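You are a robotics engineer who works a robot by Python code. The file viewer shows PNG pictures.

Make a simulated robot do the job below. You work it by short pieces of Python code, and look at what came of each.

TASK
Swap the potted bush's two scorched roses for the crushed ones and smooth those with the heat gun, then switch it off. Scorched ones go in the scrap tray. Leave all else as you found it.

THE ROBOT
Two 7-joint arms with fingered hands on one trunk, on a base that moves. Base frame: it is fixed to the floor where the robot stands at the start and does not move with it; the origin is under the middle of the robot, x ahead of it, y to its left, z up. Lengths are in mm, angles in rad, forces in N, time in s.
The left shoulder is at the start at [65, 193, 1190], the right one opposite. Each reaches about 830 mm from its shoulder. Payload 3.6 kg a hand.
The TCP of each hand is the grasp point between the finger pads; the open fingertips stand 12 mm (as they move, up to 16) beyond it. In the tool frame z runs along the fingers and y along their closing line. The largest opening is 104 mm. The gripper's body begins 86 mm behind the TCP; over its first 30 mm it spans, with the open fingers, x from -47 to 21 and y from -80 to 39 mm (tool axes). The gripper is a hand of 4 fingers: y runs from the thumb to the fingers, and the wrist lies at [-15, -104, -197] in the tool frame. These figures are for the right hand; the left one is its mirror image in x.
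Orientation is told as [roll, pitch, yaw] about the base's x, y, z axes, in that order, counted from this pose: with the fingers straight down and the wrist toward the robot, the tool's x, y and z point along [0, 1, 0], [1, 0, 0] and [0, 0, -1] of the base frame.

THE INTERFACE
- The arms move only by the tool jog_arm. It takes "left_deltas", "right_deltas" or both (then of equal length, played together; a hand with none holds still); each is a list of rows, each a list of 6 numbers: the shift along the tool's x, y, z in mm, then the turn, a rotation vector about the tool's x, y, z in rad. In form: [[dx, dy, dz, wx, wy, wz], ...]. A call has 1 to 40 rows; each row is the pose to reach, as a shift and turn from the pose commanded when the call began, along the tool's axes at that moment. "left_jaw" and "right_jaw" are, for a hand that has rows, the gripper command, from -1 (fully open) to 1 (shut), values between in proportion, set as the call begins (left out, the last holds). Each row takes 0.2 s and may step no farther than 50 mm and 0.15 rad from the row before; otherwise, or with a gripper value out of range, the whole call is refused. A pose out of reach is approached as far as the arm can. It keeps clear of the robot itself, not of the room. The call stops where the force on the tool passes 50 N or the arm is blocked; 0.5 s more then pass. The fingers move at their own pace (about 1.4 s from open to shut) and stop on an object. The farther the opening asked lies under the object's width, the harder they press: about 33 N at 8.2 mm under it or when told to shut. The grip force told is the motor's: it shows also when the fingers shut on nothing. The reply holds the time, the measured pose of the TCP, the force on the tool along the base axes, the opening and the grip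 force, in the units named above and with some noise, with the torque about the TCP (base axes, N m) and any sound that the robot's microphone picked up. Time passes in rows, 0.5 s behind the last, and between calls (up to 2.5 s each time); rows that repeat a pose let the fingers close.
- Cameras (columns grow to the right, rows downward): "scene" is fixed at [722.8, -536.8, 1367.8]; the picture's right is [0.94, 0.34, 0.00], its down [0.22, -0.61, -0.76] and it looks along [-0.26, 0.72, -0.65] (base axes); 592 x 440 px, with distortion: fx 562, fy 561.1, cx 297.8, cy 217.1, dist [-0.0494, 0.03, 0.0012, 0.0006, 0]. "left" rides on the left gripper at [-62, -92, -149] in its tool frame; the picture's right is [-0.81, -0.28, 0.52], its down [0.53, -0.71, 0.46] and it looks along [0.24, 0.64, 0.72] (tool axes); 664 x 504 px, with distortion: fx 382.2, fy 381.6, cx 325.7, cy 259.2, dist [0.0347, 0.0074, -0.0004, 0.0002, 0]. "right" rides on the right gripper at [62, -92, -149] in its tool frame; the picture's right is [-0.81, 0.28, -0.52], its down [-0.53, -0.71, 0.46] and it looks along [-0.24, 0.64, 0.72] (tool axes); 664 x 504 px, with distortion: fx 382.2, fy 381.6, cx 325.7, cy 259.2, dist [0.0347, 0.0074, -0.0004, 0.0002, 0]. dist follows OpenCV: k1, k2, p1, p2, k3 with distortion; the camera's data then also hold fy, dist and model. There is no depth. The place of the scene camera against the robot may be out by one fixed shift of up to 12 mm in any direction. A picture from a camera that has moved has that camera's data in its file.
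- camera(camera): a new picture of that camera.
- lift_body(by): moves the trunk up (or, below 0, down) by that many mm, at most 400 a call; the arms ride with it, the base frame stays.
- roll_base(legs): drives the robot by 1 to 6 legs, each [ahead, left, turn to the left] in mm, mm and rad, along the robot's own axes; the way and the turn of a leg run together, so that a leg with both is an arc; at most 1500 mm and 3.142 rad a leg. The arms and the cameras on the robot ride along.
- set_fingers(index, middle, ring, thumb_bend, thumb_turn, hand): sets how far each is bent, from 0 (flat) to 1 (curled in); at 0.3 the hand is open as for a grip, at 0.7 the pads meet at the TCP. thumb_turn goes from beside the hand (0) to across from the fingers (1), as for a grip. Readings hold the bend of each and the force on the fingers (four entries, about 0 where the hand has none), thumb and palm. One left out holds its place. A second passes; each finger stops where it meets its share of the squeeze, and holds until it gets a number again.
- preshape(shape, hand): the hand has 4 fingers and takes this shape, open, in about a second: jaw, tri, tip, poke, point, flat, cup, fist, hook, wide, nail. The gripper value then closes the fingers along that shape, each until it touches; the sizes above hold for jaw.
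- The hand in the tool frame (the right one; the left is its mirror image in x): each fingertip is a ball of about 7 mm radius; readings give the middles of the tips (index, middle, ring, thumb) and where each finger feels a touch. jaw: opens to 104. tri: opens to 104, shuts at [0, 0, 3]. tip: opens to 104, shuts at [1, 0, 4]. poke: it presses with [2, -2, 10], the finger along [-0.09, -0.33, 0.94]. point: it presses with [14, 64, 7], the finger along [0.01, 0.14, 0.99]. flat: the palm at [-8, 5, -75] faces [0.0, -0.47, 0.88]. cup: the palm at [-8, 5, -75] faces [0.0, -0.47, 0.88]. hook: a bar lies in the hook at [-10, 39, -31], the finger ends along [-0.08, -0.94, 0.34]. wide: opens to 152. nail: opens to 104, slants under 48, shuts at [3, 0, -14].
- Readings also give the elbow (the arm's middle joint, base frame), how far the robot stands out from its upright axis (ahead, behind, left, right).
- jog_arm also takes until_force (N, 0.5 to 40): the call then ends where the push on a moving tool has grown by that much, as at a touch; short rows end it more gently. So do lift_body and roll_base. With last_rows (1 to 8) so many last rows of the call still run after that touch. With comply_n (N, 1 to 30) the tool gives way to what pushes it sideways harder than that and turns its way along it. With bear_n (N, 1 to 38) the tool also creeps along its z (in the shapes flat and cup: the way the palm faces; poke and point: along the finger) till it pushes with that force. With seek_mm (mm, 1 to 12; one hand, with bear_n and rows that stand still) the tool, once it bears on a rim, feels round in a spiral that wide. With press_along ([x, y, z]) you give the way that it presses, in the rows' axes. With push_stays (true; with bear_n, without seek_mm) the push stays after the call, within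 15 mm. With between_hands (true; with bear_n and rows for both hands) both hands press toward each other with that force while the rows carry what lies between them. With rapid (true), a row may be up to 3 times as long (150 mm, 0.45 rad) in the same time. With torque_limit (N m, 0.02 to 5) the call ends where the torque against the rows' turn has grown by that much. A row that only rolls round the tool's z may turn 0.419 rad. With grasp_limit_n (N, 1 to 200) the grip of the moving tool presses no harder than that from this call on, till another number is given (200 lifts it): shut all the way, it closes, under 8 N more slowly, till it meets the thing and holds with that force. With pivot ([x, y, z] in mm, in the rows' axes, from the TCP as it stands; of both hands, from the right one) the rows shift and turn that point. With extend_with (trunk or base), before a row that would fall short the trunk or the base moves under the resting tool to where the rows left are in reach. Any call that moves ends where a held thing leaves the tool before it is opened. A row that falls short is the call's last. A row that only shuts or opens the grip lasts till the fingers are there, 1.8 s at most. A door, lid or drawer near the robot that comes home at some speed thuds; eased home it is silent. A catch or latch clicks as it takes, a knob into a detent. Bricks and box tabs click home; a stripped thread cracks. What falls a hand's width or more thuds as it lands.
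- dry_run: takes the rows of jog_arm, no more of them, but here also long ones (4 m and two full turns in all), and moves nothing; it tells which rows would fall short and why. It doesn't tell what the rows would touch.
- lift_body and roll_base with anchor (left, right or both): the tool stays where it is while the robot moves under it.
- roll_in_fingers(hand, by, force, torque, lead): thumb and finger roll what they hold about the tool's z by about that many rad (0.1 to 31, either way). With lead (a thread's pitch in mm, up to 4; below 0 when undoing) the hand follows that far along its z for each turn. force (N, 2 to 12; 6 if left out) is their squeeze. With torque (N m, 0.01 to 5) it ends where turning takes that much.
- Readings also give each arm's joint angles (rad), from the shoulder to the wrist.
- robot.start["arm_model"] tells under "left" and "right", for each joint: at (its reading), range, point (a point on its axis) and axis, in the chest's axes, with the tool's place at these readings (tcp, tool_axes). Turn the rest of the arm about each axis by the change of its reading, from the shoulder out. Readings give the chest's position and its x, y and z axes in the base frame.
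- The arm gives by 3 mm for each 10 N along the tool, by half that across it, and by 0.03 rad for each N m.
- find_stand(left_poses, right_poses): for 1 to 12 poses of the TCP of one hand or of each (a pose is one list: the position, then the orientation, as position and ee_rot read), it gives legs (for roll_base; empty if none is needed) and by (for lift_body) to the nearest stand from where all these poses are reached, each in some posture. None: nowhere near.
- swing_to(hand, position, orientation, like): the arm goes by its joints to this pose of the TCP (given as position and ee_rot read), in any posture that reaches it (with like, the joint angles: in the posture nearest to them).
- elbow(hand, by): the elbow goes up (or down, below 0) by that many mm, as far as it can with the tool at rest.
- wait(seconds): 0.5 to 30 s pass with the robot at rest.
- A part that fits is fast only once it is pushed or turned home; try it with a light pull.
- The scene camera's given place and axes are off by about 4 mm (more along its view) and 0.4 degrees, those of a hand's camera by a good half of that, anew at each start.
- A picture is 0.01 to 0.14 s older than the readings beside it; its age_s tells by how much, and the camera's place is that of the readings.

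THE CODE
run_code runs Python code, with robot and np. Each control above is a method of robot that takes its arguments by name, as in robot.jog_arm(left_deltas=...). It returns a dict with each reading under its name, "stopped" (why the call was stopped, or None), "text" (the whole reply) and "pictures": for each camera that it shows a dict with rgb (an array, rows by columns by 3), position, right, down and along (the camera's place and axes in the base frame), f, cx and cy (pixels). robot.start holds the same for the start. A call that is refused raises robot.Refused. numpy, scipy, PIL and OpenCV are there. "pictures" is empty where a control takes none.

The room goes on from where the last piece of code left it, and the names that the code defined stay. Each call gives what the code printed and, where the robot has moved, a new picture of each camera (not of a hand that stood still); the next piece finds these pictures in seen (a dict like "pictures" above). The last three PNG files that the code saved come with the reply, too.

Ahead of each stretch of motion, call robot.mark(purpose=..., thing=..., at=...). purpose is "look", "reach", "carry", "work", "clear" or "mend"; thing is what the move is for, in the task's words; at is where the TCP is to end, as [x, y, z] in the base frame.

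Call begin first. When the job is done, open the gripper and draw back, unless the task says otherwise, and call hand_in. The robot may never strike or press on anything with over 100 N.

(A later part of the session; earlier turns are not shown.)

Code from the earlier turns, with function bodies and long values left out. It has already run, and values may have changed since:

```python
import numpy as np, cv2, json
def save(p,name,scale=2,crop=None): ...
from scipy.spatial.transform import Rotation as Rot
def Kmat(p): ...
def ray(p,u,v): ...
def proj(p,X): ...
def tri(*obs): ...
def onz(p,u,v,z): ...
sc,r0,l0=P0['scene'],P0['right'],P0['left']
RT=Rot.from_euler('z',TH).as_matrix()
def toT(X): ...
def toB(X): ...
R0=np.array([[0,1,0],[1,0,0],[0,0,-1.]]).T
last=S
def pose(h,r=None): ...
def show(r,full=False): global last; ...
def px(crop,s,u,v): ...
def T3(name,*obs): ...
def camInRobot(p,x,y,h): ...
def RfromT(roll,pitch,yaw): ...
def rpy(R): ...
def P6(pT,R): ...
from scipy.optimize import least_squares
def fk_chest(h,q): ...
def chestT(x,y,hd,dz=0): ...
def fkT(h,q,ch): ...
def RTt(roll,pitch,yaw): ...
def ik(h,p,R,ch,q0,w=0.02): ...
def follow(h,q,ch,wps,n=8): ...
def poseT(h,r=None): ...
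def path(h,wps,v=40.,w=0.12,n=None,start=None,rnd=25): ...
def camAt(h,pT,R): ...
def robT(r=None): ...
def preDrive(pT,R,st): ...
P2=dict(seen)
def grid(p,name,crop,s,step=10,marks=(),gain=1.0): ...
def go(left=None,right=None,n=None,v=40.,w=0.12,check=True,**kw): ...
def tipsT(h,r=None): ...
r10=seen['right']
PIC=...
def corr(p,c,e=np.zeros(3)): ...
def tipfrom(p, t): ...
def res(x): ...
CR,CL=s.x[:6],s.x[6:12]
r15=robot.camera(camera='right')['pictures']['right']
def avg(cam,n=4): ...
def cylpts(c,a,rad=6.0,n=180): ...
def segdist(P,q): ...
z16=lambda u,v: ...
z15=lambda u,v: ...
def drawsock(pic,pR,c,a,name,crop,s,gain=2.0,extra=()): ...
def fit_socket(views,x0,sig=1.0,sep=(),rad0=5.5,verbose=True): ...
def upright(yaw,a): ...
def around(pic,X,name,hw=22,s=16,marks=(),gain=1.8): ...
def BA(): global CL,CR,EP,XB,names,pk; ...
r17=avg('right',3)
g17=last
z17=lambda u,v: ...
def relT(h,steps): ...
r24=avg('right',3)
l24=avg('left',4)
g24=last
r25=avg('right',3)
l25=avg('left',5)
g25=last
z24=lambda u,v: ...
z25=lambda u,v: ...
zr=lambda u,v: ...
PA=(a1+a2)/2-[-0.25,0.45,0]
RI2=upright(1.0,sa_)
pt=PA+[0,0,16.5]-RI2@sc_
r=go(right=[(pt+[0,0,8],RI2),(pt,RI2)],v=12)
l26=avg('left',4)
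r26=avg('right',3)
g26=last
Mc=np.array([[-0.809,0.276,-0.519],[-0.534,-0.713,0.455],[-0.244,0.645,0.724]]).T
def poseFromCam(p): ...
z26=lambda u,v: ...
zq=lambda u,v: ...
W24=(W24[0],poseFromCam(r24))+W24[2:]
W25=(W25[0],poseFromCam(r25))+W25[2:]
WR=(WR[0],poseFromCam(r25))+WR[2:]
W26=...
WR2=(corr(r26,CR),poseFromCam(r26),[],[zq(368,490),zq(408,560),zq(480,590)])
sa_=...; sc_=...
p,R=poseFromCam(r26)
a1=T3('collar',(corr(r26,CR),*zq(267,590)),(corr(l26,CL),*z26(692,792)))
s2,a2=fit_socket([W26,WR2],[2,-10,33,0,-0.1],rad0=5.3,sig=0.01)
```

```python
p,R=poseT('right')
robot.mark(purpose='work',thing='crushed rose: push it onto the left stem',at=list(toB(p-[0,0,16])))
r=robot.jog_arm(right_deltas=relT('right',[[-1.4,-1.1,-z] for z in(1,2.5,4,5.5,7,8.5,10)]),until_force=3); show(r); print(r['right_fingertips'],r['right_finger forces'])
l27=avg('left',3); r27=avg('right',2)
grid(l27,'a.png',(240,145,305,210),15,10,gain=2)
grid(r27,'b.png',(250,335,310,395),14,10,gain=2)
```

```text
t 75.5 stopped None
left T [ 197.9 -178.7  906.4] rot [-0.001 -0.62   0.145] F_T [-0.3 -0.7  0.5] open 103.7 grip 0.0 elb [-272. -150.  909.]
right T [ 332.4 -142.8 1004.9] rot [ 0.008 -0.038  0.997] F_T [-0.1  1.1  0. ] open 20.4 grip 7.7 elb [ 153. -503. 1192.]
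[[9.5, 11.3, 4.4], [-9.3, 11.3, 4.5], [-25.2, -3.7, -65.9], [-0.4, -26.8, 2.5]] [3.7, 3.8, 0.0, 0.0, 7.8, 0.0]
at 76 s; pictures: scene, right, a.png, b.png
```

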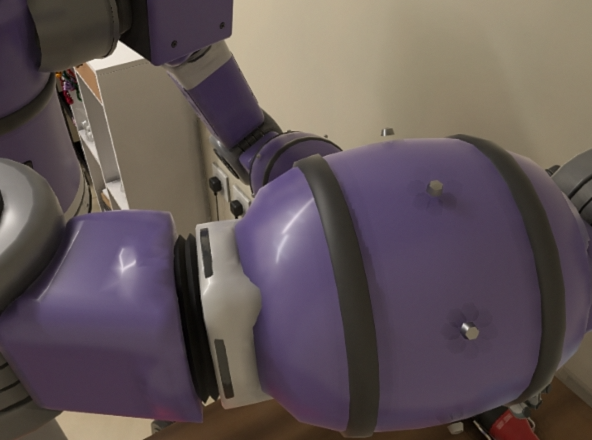

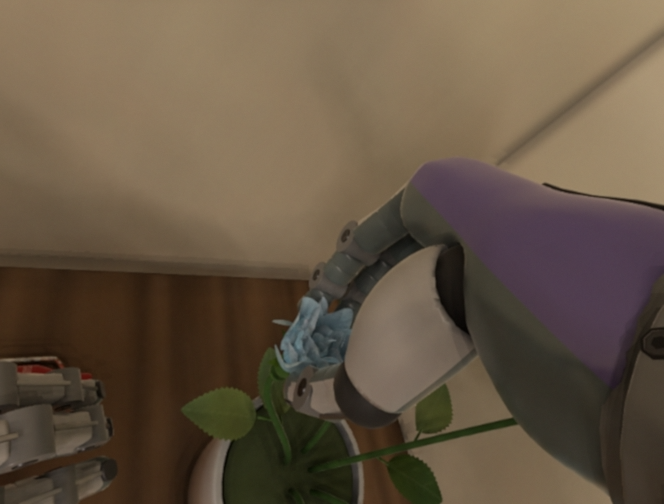

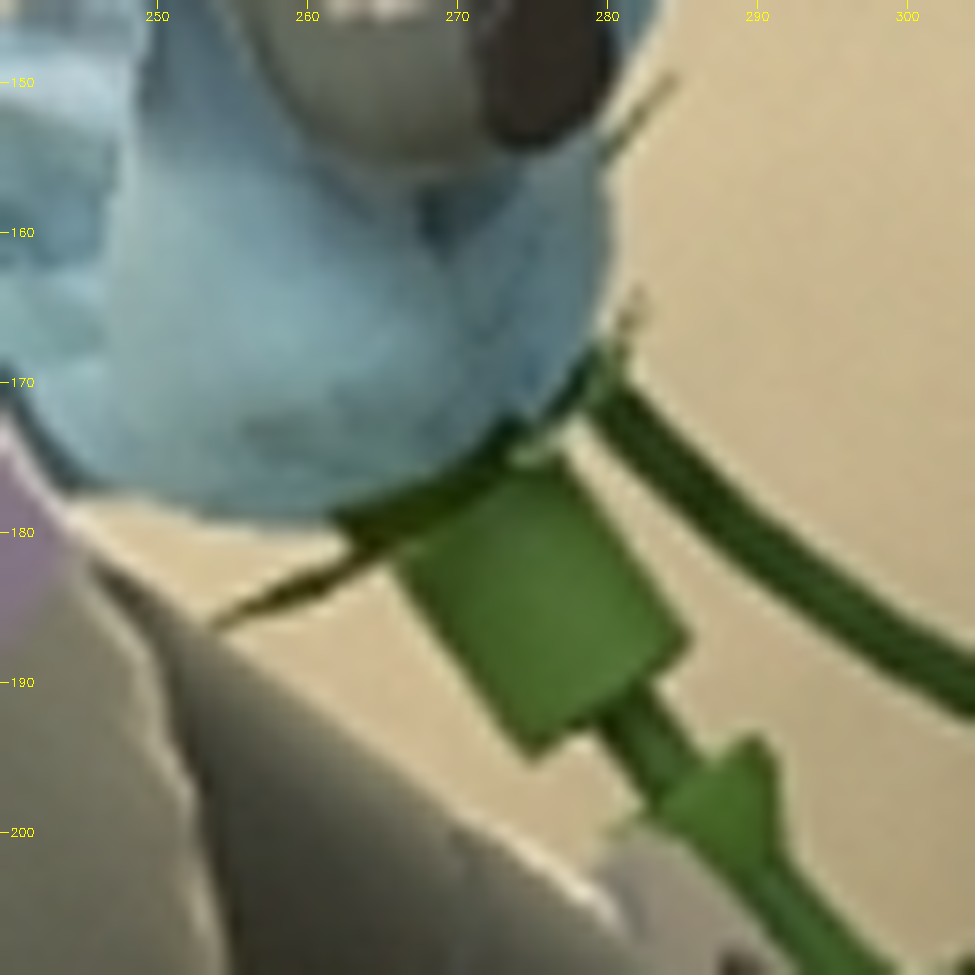

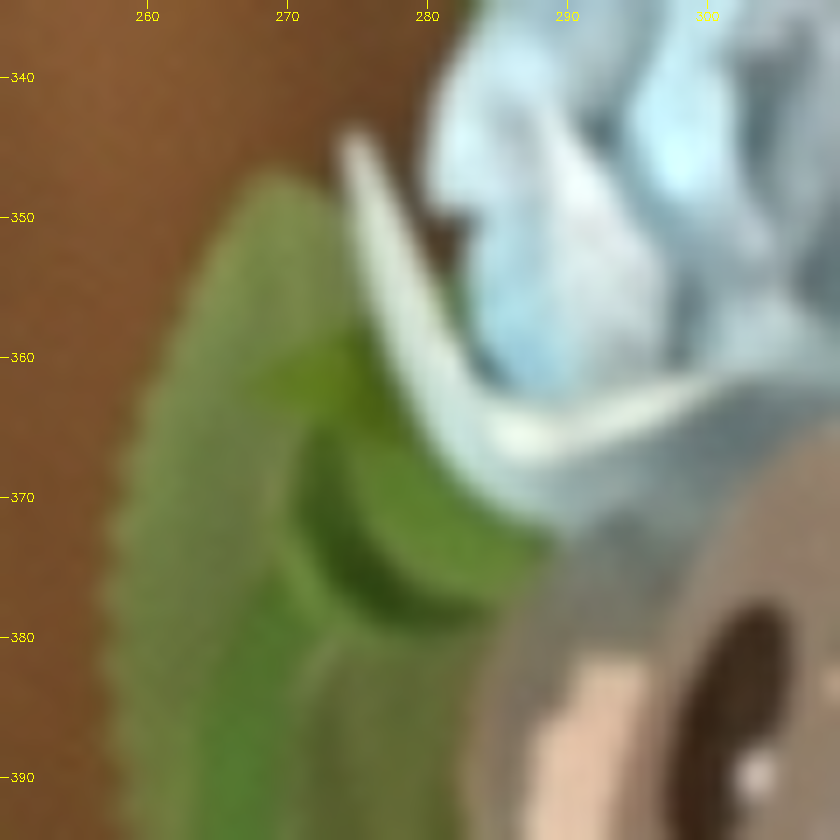

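```python
r=robot.jog_arm(right_deltas=relT('right',[[0,-0.3,-z] for z in(1.5,3,4.5,6,7.5,9,10)]),until_force=5); show(r); print(r['right_fingertips'],r['right_finger forces'])
l28=avg('left',3)
grid(l28,'a.png',(240,145,305,210),15,10,gain=2)
```

```text
t 77.3 stopped stopped in row 6 (right hand): the force on the tool changed by as much as was asked; the commanded pose now lies on the row's line, as far along as the tool got
left T [ 197.7 -178.6  906.3] rot [-0.001 -0.62   0.145] F_T [ 0.1 -0.3 -0.1] open 103.7 grip 0.1 elb [-272. -150.  909.]
right T [ 331.9 -143.9 1001.3] rot [ 0.009 -0.036  0.998] F_T [-1.4  0.4  1.4] open 21.5 grip 11.1 elb [ 156. -504. 1185.]
  >> heard: snap
[[9.5, 11.3, 4.4], [-7.7, 12.6, 4.0], [-25.2, -3.7, -65.9], [1.2, -25.8, 3.8]] [5.5, 6.2, 0.0, 0.0, 11.1, 0.0]
at 77 s; pictures: scene, right, a.png
```

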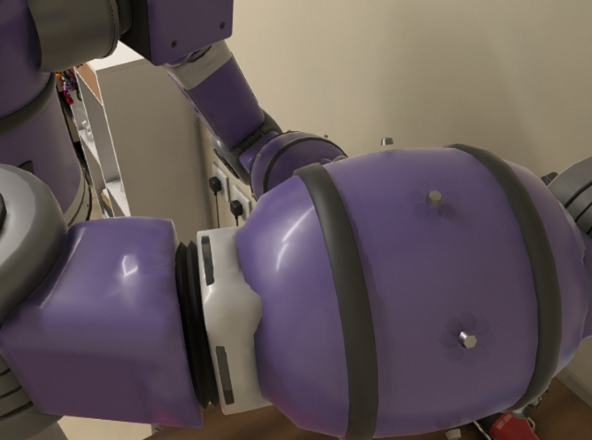

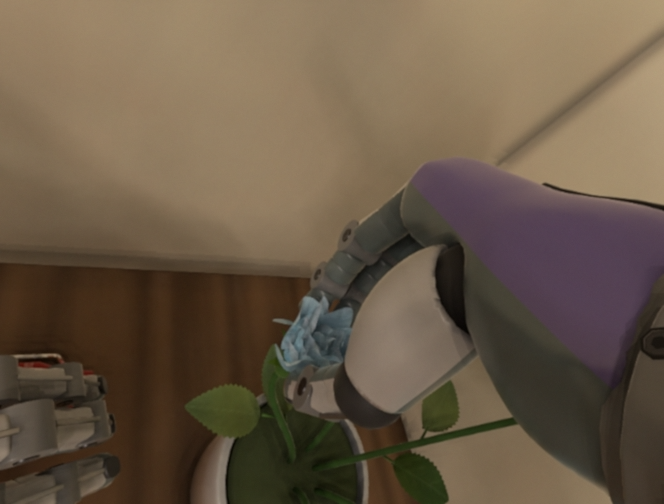

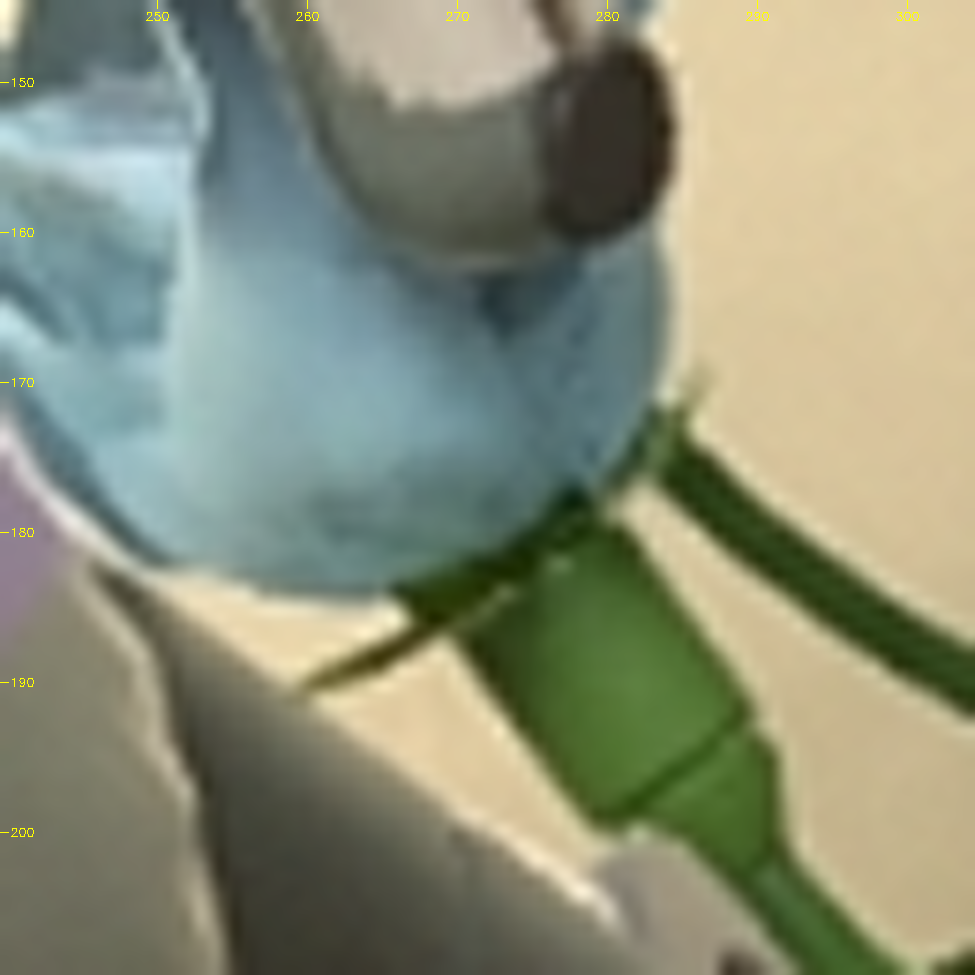

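```python
grid(sc,'a.png',(370,280,560,440),6,20,gain=1.8)
grid(P2['right'],'b.png',(0,30,200,140),6,20,gain=1.6)
grid(r15,'c.png',(0,40,130,150),8,20,gain=1.6)
```

```text
at 77 s; pictures: a.png, b.png, c.png
```

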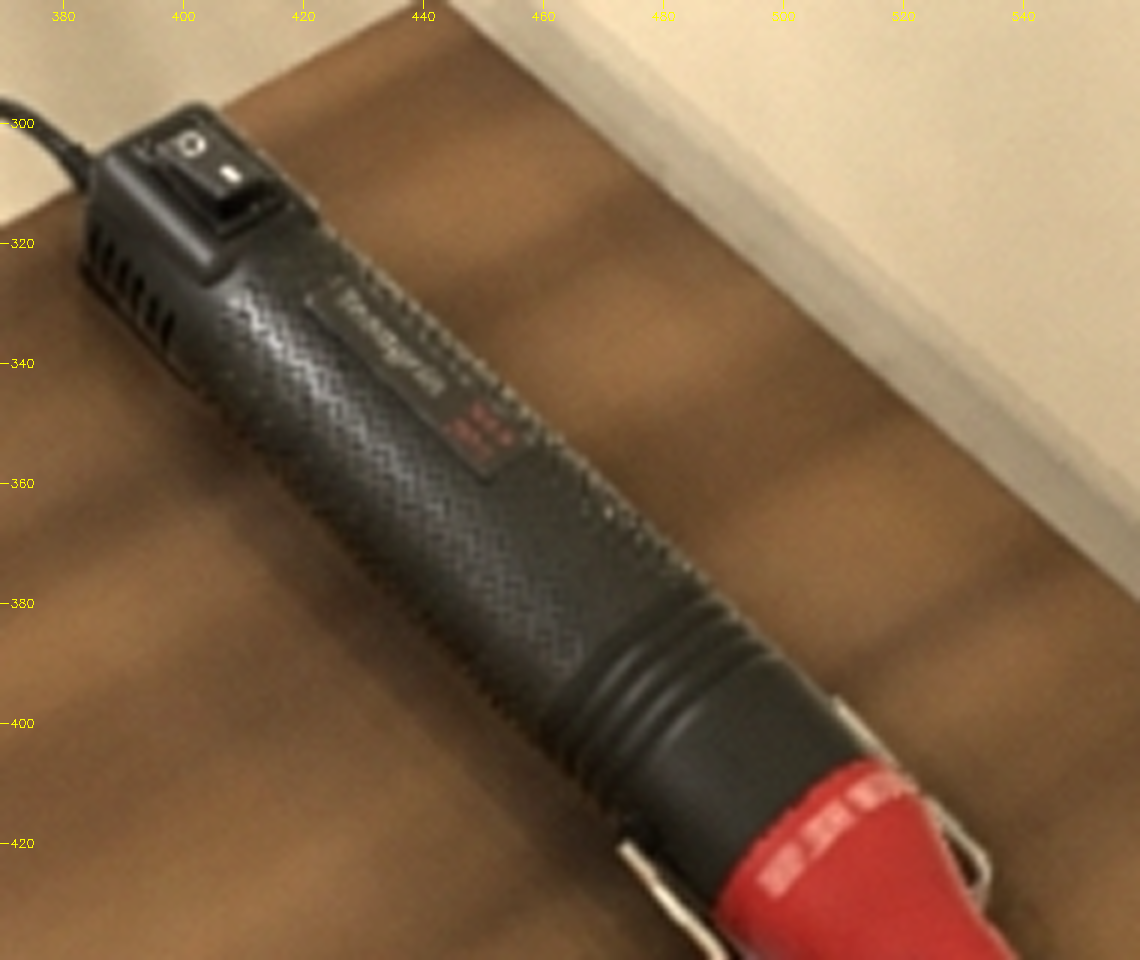

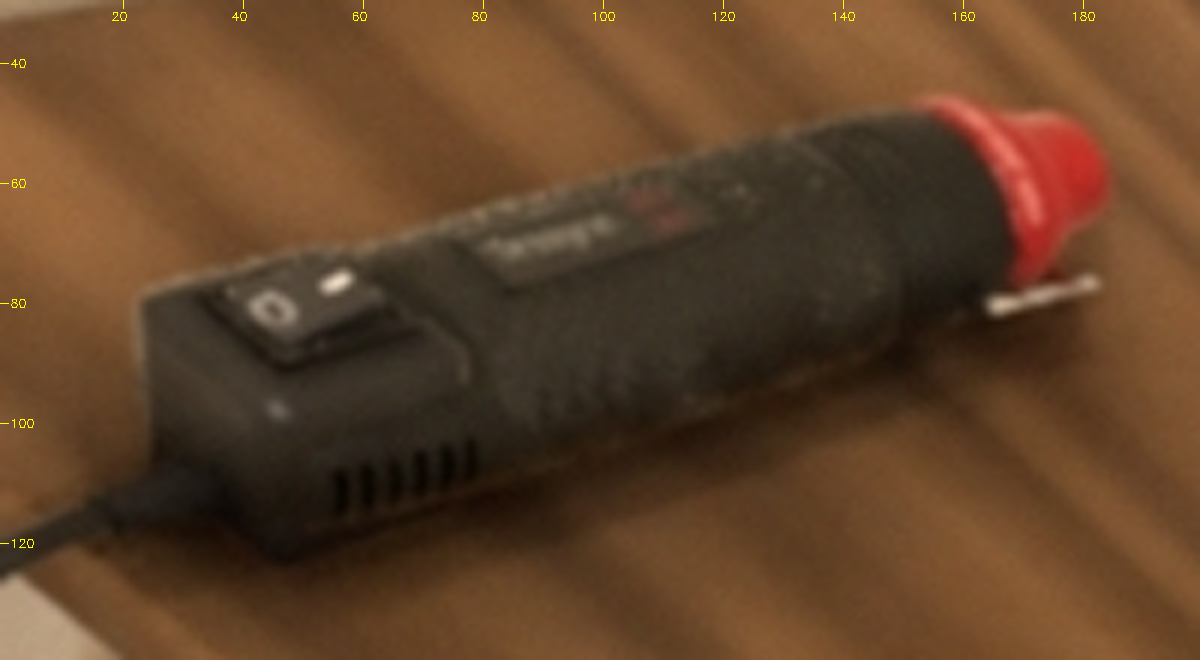

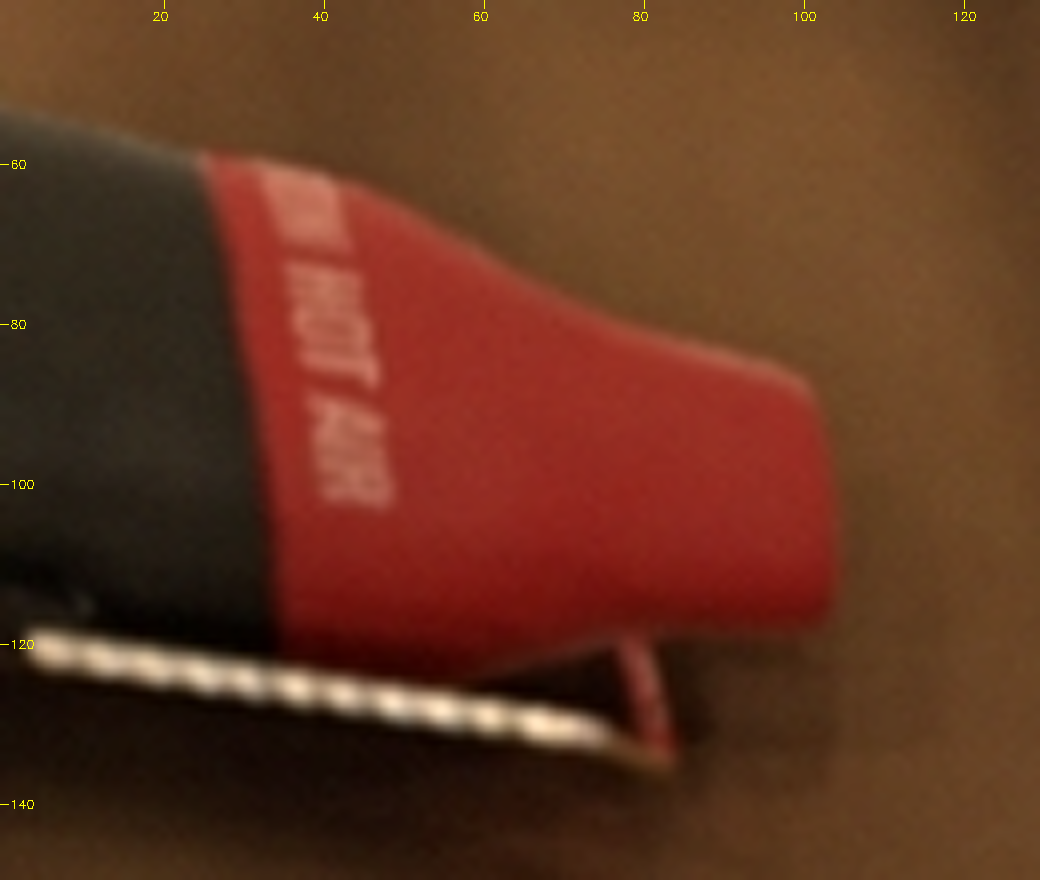

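```python
r2=P2['right']; r0c,r2c,l0c,r15c=corr(r0,CR),corr(r2,CR),corr(l0,CL),corr(r15,CR)
zs=lambda u,v:px((370,280),6,u,v); z2=lambda u,v:px((0,30),6,u,v); zn=lambda u,v:px((0,40),8,u,v)
SO=T3('O',(sc,*zs(191,144)),(r2c,*z2(270,308)),(r0c,204.5,164),(l0c,488.5,32.7))
SI=T3('I',(sc,*zs(231,174)),(r2c,*z2(338,281)),(r0c,214.7,161.7),(l0c,490,21.7))
T3('O hands',(r2c,*z2(270,308)),(r0c,204.5,164),(l0c,488.5,32.7))
T3('I hands',(r2c,*z2(338,281)),(r0c,214.7,161.7),(l0c,490,21.7))
NZ=T3('nozzle',(r15c,*zn(830,500)),(r2c,*z2(1085,168)),(r0c,324,163))
T3('wire end',(sc,*zs(625,848)),(r15c,*zn(35,645)),(r2c,*z2(995,306)))
sil=[(sc,zs(400,285)),(sc,zs(600,487)),(sc,zs(800,680)),(sc,zs(215,420)),(sc,zs(400,600)),(sc,zs(660,855)),
     (r2c,z2(450,226)),(r2c,z2(700,155)),(r2c,z2(900,108)),(r2c,z2(560,465)),(r2c,z2(850,362)),(r15c,zn(20,108)),(r15c,zn(200,153))]
def f(x):
    c=toB([100,x[0],x[1]]); a=RT@np.array([1,x[2],x[3]]); a/=np.linalg.norm(a); out=[]
    for pic,uv in sil:
        o,d=ray(pic,*uv); n=np.cross(d,a); n/=np.linalg.norm(n); out.append(abs((c-o)@n)-x[4])
    return out
s=least_squares(f,[-110,806,0,0,23]); print(s.x,np.round(s.fun,1))
```

```text
O [  31.1 -113.6  833.6] [1.7, 1.1, 1.5, 3.0]
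I [  43.4 -113.7  835.8] [1.7, 1.0, 1.7, 2.8]
O hands [  33.6 -111.5  831.2] [1.8, 1.2, 2.1]
I hands [  47.1 -110.8  832.3] [1.5, 0.8, 1.6]
nozzle [ 255.5 -110.2  801.6] [1.7, 2.4, 1.1]
wire end [ 189.1 -141.   806.1] [3.5, 4.6, 1.6]
[-117.719  811.426    0.048   -0.063   21.732] [ 1.6 -0.2 -0.6  0.8 -0.3 -1.6 -0.6  0.1 -1.2  0.1  1.   0.7  0.1]
at 77 s; pictures: none, as the robot has not moved
```

```python
Rx=lambda a:Rot.from_euler('x',a).as_matrix(); Ry=lambda a:Rot.from_euler('y',a).as_matrix(); Rz=lambda a:Rot.from_euler('z',a).as_matrix()
BLA=np.array([325.5,-149.3,997.]); BLB=np.array([331.2,-253,1012.5])
def aim(bl,d,psi,th,roll,Rg,L=131):
    G=Rz(psi)@Ry(th)@Rx(roll); return bl-(L+d)*G[:,0],G@Rg
qL=np.array(last['left_joint angles']); x,y,h=robT(); print(x,y,h,qL)
for back in(0,120):
    ch=chestT(x-back*np.cos(h),y-back*np.sin(h),h)
    print('back',back)
    Rg=Ry(-0.44)@Rz(np.pi/2)@R0
    q=qL
    if back: q,_,_,_=ik('left',np.array([198-back,-178-30,906.]),RTt(0,-0.62,0.146),ch,qL)
    wps=[('swup',[45,-112,880],RTt(0,-0.5,0.5)),('sw',[45,-112,842],RTt(0,-0.5,0.5)),('gup',[120,-112,880],Rg),('g',[125,-112,806],Rg),('lift',[110,-130,900],Rg)]
    q=follow('left',q,ch,wps)
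    for th,roll in((0.3,0.5),(0.5,0.9),(0.75,1.4)):
        follow('left',q,ch,[('A',*aim(BLA,130,0.0,th,roll,Rg)),('A80',*aim(BLA,80,0.0,th,roll,Rg)),('B',*aim(BLB,130,-0.1,th,roll,Rg))])
```

```text
-233.7483179296027 -483.9008202773389 0.263 [ 0.307  0.482 -0.162  2.293  0.012 -0.806  0.454]
back 0
swup     err 9.9 0.03 q [-0.25  0.41  0.15  2.51 -0.22 -0.77  0.7 ] elb [-412. -198.  956.] wr [-125. -183.  990.] ymax -156
sw       err 6.9 0.00 q [-0.26  0.42  0.09  2.44 -0.33 -0.73  0.79] elb [-415. -199.  957.] wr [-126. -188.  965.] ymax -187
gup      err 0.0 0.00 q [ 0.44 -0.17  0.09  2.35 -0.6  -1.61  1.06] elb [-185. -324.  881.] wr [  22. -217. 1052.] ymax -217
g        err 0.0 0.00 q [ 0.33 -0.17  0.1   2.17 -0.58 -1.36  1.21] elb [-219. -332.  880.] wr [  27. -217.  978.] ymax -326
lift     err 0.0 0.00 q [ 0.44 -0.21  0.03  2.43 -0.66 -1.68  1.03] elb [-183. -336.  883.] wr [  12. -235. 1072.] ymax -333
A        err 2.1 0.01 q [ 0.87 -0.18 -0.41  2.51 -1.43 -2.    0.29] elb [ -62. -309.  921.] wr [  17. -324. 1200.] ymax -309
A80      err 0.0 0.00 q [ 0.87 -0.19 -0.37  2.35 -1.33 -1.95  0.46] elb [ -60. -309.  922.] wr [  61. -323. 1185.] ymax -309
B        err 0.0 0.00 q [ 0.85 -0.36 -0.66  2.47 -1.63 -2.01  0.26] elb [ -62. -369.  934.] wr [   3. -395. 1215.] ymax -314
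A        err 0.0 0.00 q [ 0.91 -0.08 -0.55  2.47 -1.45 -1.87  0.05] elb [ -58. -278.  922.] wr [  23. -349. 1191.] ymax -278
A80      err 0.0 0.00 q [ 0.9  -0.07 -0.53  2.31 -1.37 -1.82  0.24] elb [ -63. -275.  919.] wr [  67. -349. 1167.] ymax -275
B        err 0.0 0.00 q [ 0.95 -0.24 -0.78  2.41 -1.61 -1.92  0.01] elb [ -43. -331.  937.] wr [  10. -422. 1206.] ymax -281
A        err 0.6 0.00 q [ 0.99  0.1  -0.6   2.51 -1.15 -1.71 -0.25] elb [ -54. -219.  932.] wr [  14. -337. 1188.] ymax -219
A80      err 0.0 0.00 q [ 0.92  0.14 -0.61  2.38 -1.15 -1.63 -0.06] elb [ -73. -213.  922.] wr [  50. -337. 1153.] ymax -213
B        err 0.0 0.00 q [ 1.05 -0.1  -0.82  2.46 -1.31 -1.77 -0.33] elb [ -26. -281.  944.] wr [   2. -408. 1203.] ymax -220
back 120
swup     err 0.0 0.00 q [ 0.26  0.41  0.02  2.27 -0.1  -1.    0.55] elb [-397. -200.  903.] wr [-126. -188. 1003.] ymax -182
sw       err 0.0 0.00 q [ 0.22  0.37  0.01  2.17 -0.16 -0.86  0.57] elb [-407. -215.  900.] wr [-126. -188.  965.] ymax -202
gup      err 0.0 0.00 q [ 0.79 -0.19  0.15  1.9  -0.65 -1.5   1.1 ] elb [-200. -333.  908.] wr [  22. -217. 1052.] ymax -237
g        err 0.0 0.00 q [ 0.71 -0.18  0.16  1.74 -0.64 -1.3   1.23] elb [-224. -336.  898.] wr [  27. -217.  978.] ymax -334
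lift     err 0.0 0.00 q [ 0.78 -0.23  0.12  1.99 -0.69 -1.57  1.07] elb [-200. -345.  910.] wr [  12. -235. 1072.] ymax -338
A        err 0.0 0.00 q [ 1.05 -0.15 -0.25  2.1  -1.18 -1.9   0.55] elb [-135. -315.  950.] wr [  13. -323. 1199.] ymax -315
A80      err 0.0 0.00 q [ 1.1  -0.17 -0.23  1.9  -1.14 -1.83  0.69] elb [-123. -317.  961.] wr [  61. -323. 1185.] ymax -315
B        err 0.0 0.00 q [ 1.06 -0.27 -0.43  2.1  -1.27 -1.97  0.53] elb [-128. -354.  960.] wr [   3. -395. 1215.] ymax -322
A        err 0.0 0.00 q [ 1.09 -0.06 -0.4   2.05 -1.22 -1.76  0.32] elb [-132. -288.  954.] wr [  23. -349. 1191.] ymax -288
A80      err 0.0 0.00 q [ 1.11 -0.07 -0.4   1.86 -1.2  -1.69  0.47] elb [-126. -291.  959.] wr [  67. -349. 1167.] ymax -288
B        err 0.0 0.00 q [ 1.11 -0.19 -0.56  2.04 -1.31 -1.82  0.28] elb [-120. -331.  964.] wr [  10. -422. 1206.] ymax -295
A        err 0.0 0.00 q [ 1.13  0.12 -0.5   2.1  -0.98 -1.54 -0.  ] elb [-136. -232.  962.] wr [  13. -337. 1187.] ymax -232
A80      err 0.0 0.00 q [ 1.12  0.12 -0.52  1.93 -1.02 -1.46  0.15] elb [-139. -236.  959.] wr [  50. -337. 1153.] ymax -233
B        err 0.0 0.00 q [ 1.18 -0.03 -0.64  2.09 -1.06 -1.6  -0.05] elb [-115. -280.  971.] wr [   2. -408. 1203.] ymax -241
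at 77 s; pictures: none, as the robot has not moved
```

```python
p,R=poseT('right')
robot.mark(purpose='clear',thing='crushed rose on the left stem',at=list(toB([262,-400,985])))
r=robot.jog_arm(right_deltas=[[0]*6],right_jaw=-0.3); show(r)
r=go(right=[(p+[-3,-3,50],R),([262,-245,1078],RTt(0,0,1.0)),([245,-365,1035],RTt(0,0,0.95)),([262,-400,985],RTt(0,0,0.95))],v=40)
r29=avg('right',3); l29=avg('left',3)
grid(r29,'a.png',(200,0,600,200),3,20,gain=1.3)
grid(l29,'b.png',(210,0,440,220),4,20,gain=1.7)
```

```text
t 78.9 stopped None
left T [ 198.  -178.6  906.4] rot [-0.001 -0.62   0.145] F_T [ 0.5 -0.8 -0.3] open 103.7 grip 0.0 elb [-272. -150.  909.]
right T [ 332.6 -143.4  999.9] rot [ 0.01  -0.038  0.997] F_T [-0.2  0.4 -0.5] open 67.7 grip 0.0 elb [ 156. -504. 1185.]
t 81.8 stopped None
left T [ 197.9 -178.6  906.4] rot [-0.001 -0.62   0.145] F_T [-0.5  0.3  0.6] open 103.7 grip 0.1 elb [-272. -150.  909.]
right T [ 261.  -399.2  987.1] rot [0.001 0.006 0.948] F_T [-0.5 -0.   1. ] open 67.0 grip 0.1 elb [ 167. -777. 1187.]
at 82 s; pictures: scene, right, a.png, b.png
```

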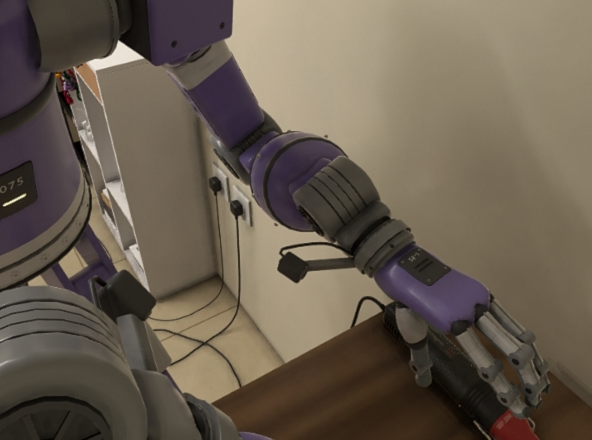

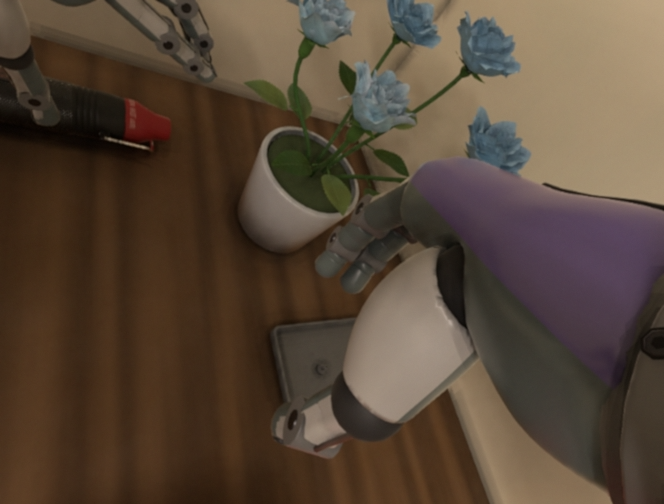

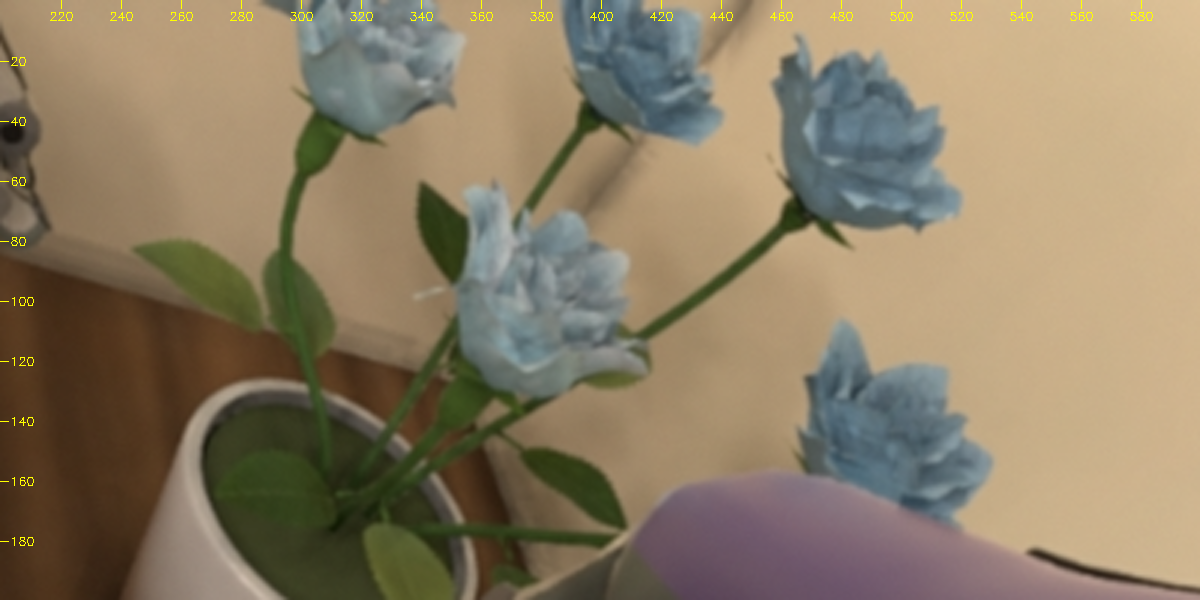

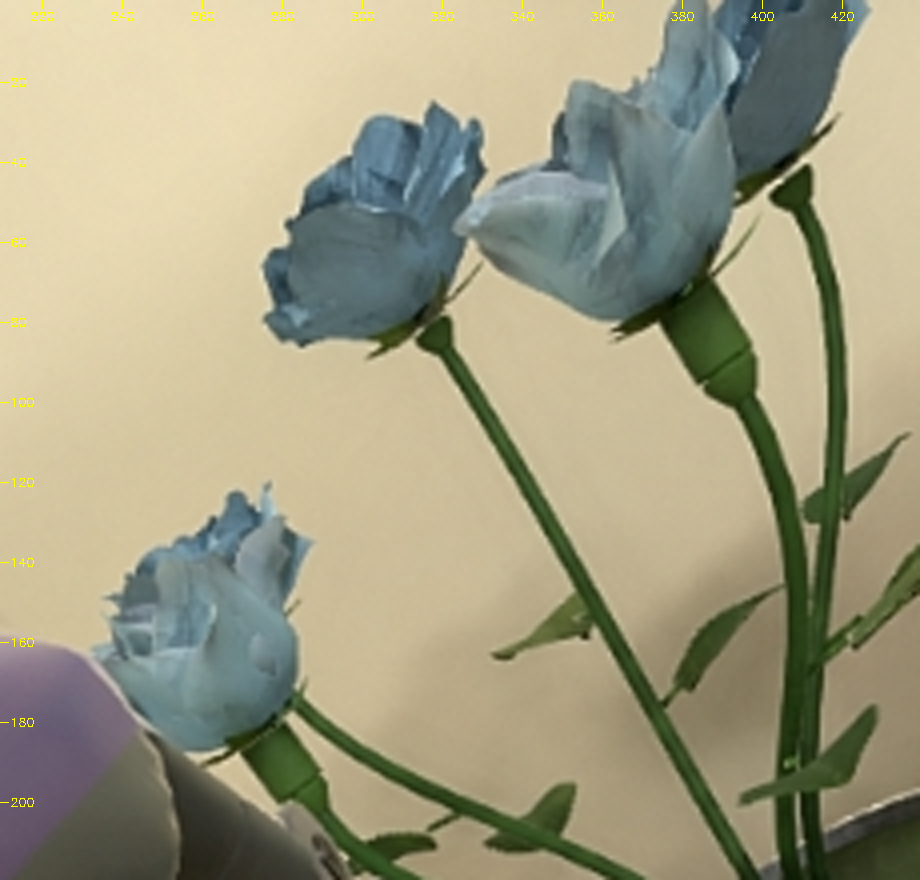

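```python
robot.mark(purpose='reach',thing="heat gun's switch",at=list(toB([47,-112,846])))
r=robot.roll_base(legs=[[-110,0,0]]); show(r); print(robT())
r=robot.preshape(shape='poke',hand='left'); show(r); print(r['left_fingertips'],r['left_bend'])
r30=avg('right',3); l30=avg('left',3); s30=avg('scene',4)
save(r30['rgb'].astype(np.uint8),'a.png',2); save(np.clip(l30['rgb']*1.6,0,255).astype(np.uint8),'b.png',2)
```

```text
t 83.3 stopped None
left T [  92.9 -207.6  905.5] rot [-0.002 -0.621  0.145] F_T [-0.   0.4 -0.8] open 103.7 grip 0.0 elb [-374. -178.  911.]
right T [ 156.  -429.1  986.4] rot [0.003 0.002 0.948] F_T [-0.3  0.7 -0.2] open 67.0 grip 0.1 elb [  62. -807. 1183.]
(np.float64(-338.8375428572916), np.float64(-510.0286752236908), 0.26)
t 84.9 stopped None
left T [  93.  -207.5  905.2] rot [-0.002 -0.621  0.145] F_T [-0.4 -0.3 -0.5] open 0.0 grip 0.0 elb [-376. -177.  909.]
right T [ 156.1 -429.   986. ] rot [0.003 0.004 0.948] F_T [1.2 0.  0.1] open 67.0 grip 0.0 elb [  62. -807. 1183.]
[[-1.0, 6.2, 4.6], [8.2, -3.7, -45.2], [24.9, -7.7, -49.4], [-11.1, 1.8, -37.4]] [0.66, 0.91, 0.92, 1.0, 0.93]
at 85 s; pictures: scene, right, left, a.png, b.png
```

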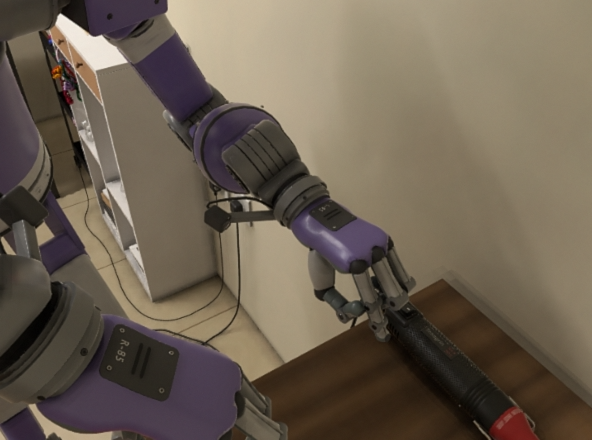

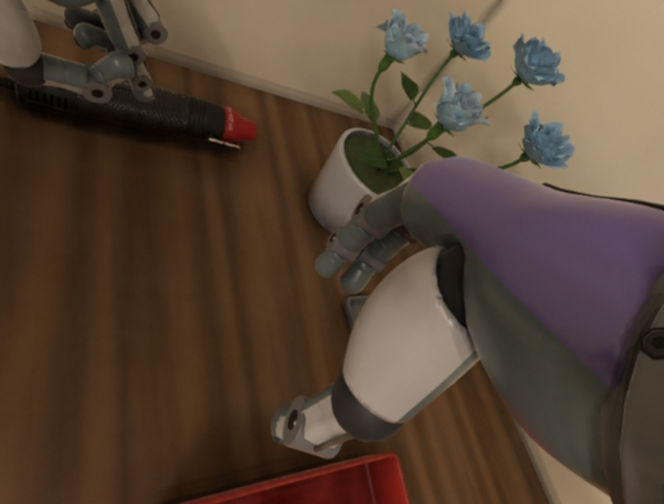

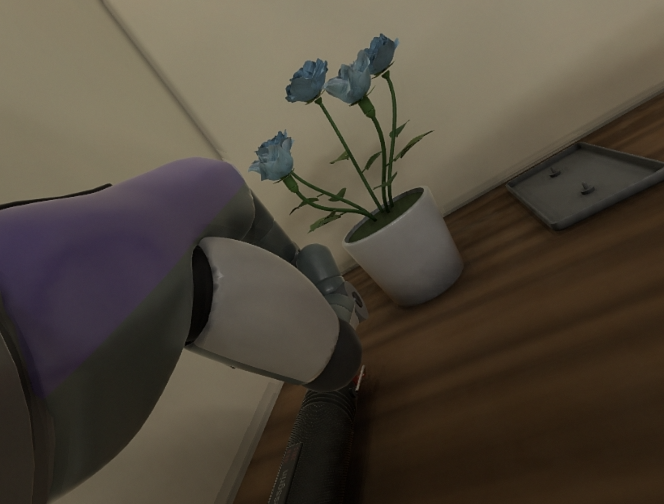

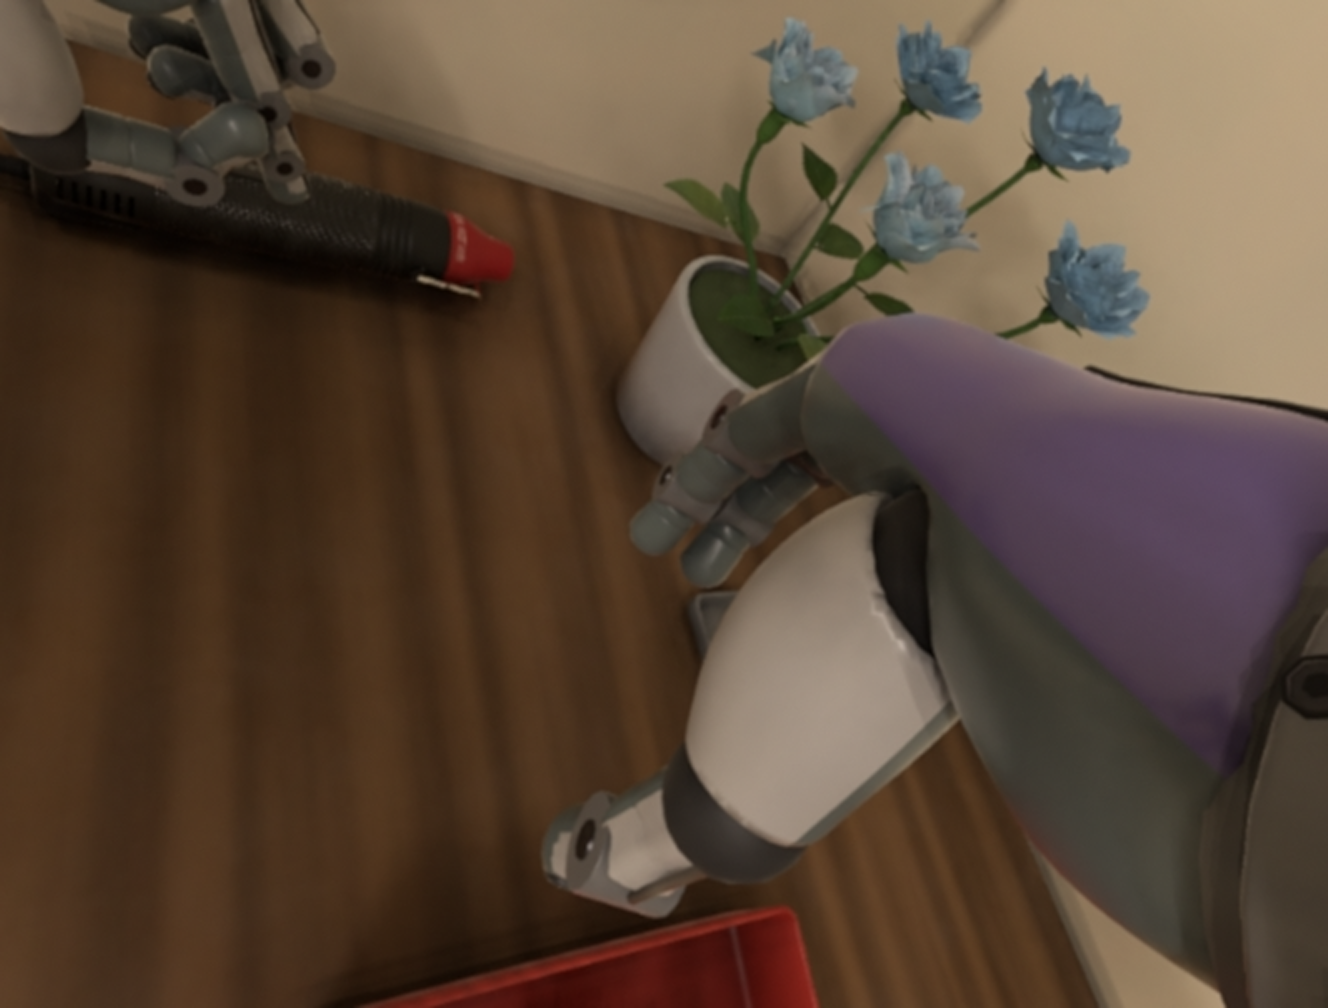

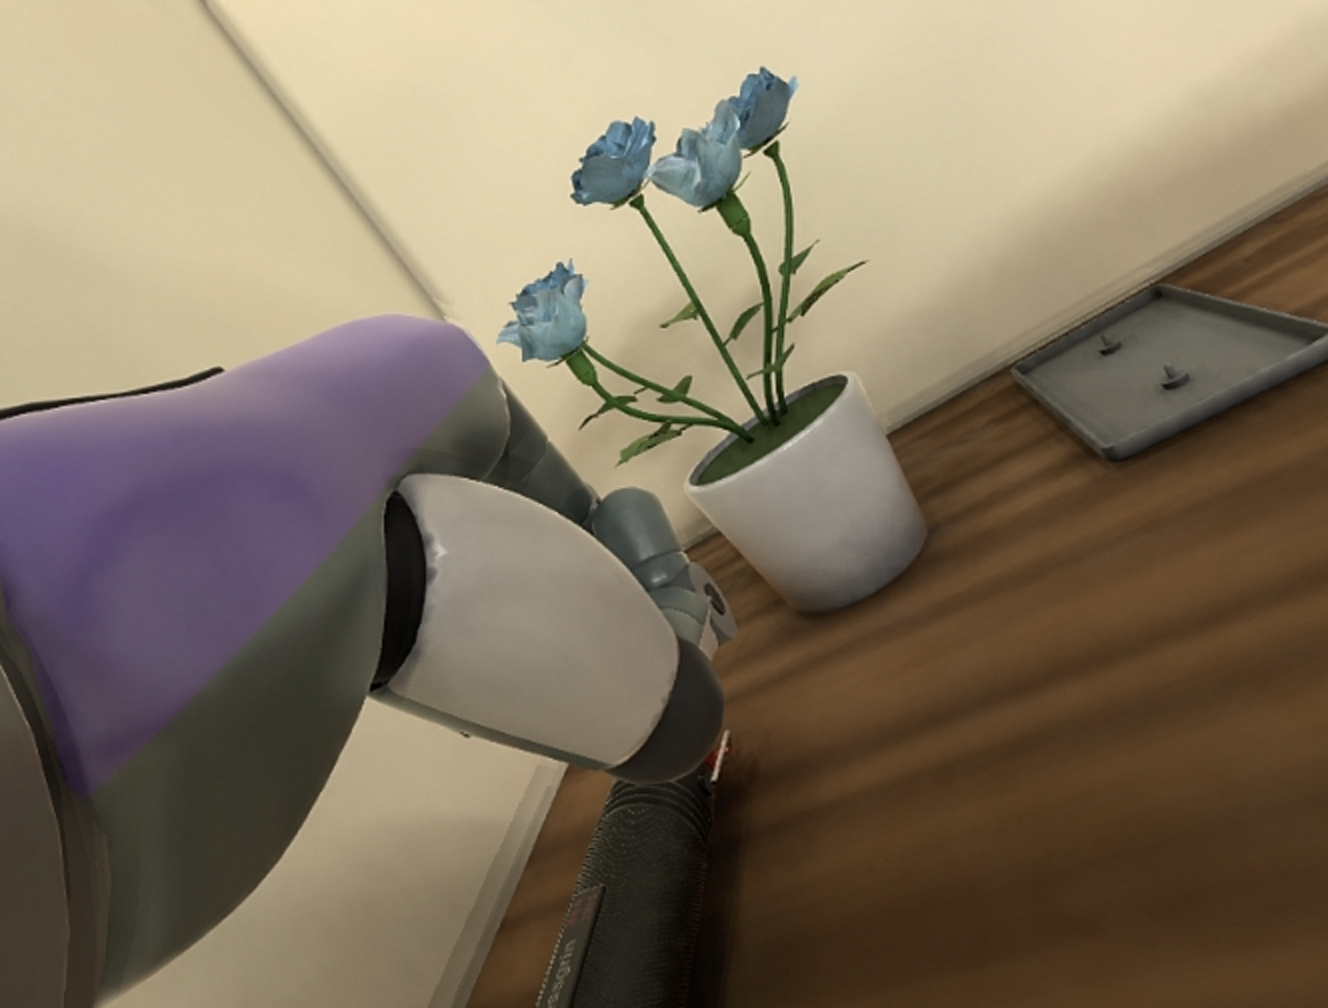

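```python
x,y,h=robT(); ch=chestT(x,y,h)
RS=RTt(0,-0.42,0.4); tipL=np.array([-1.,6.2,4.6])
SW=np.array([46.,-112.3,834.])
pt=SW+[0,0,7+20]-RS@tipL
follow('left',np.array(last['left_joint angles']),ch,[('sw',pt,RS),('sw',pt-[0,0,25],RS)])
robot.mark(purpose='reach',thing="heat gun's switch",at=list(toB(pt-[0,0,22])))
r=go(left=[(pt+[5,-25,25],RS),(pt,RS)],v=35); print(r['left_fingertips'],r['left_joint angles'],r['stands out'])
r31=avg('right',3); l31=avg('left',3); s31=avg('scene',4); g31=last
tp=tipsT('left')[0]; print(tp)
grid(s31,'a.png',(365,255,445,335),12,10,[tp,SO,SI],gain=1.8)
grid(corr(r31,CR),'b.png',(0,20,100,120),10,10,[tp,SO,SI],gain=1.8)
grid(corr(l31,CL),'c.png',(250,260,450,460),5,20,[tp,SO,SI],gain=2.2)
```

```text
sw       err 0.0 0.00 q [ 0.19  0.52  0.04  2.27  0.06 -0.97  0.53] elb [-408. -166.  922.] wr [-129. -169. 1000.] ymax -166
sw       err 0.0 0.00 q [ 0.17  0.5   0.02  2.21  0.02 -0.89  0.53] elb [-413. -176.  918.] wr [-129. -169.  975.] ymax -168
t 86.5 stopped None
left T [  38.2 -111.3  864.3] rot [ 0.001 -0.421  0.402] F_T [-0.2  0.2  0.2] open 0.0 grip 0.1 elb [-404. -168.  923.]
right T [ 156.3 -429.1  986. ] rot [0.003 0.004 0.948] F_T [0.3 0.2 0.2] open 67.0 grip 0.1 elb [  62. -807. 1183.]
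[[-2.5, 0.1, 2.8], [9.1, -2.9, -47.3], [24.9, -6.8, -54.9], [-6.5, -2.6, -41.4]] [0.199, 0.52, 0.049, 2.269, 0.075, -0.974, 0.515] [565.0, 260.0, 419.0, 451.0]
[  40.305 -113.081  861.783]
at 86 s; pictures: scene, left, a.png, b.png, c.png
```

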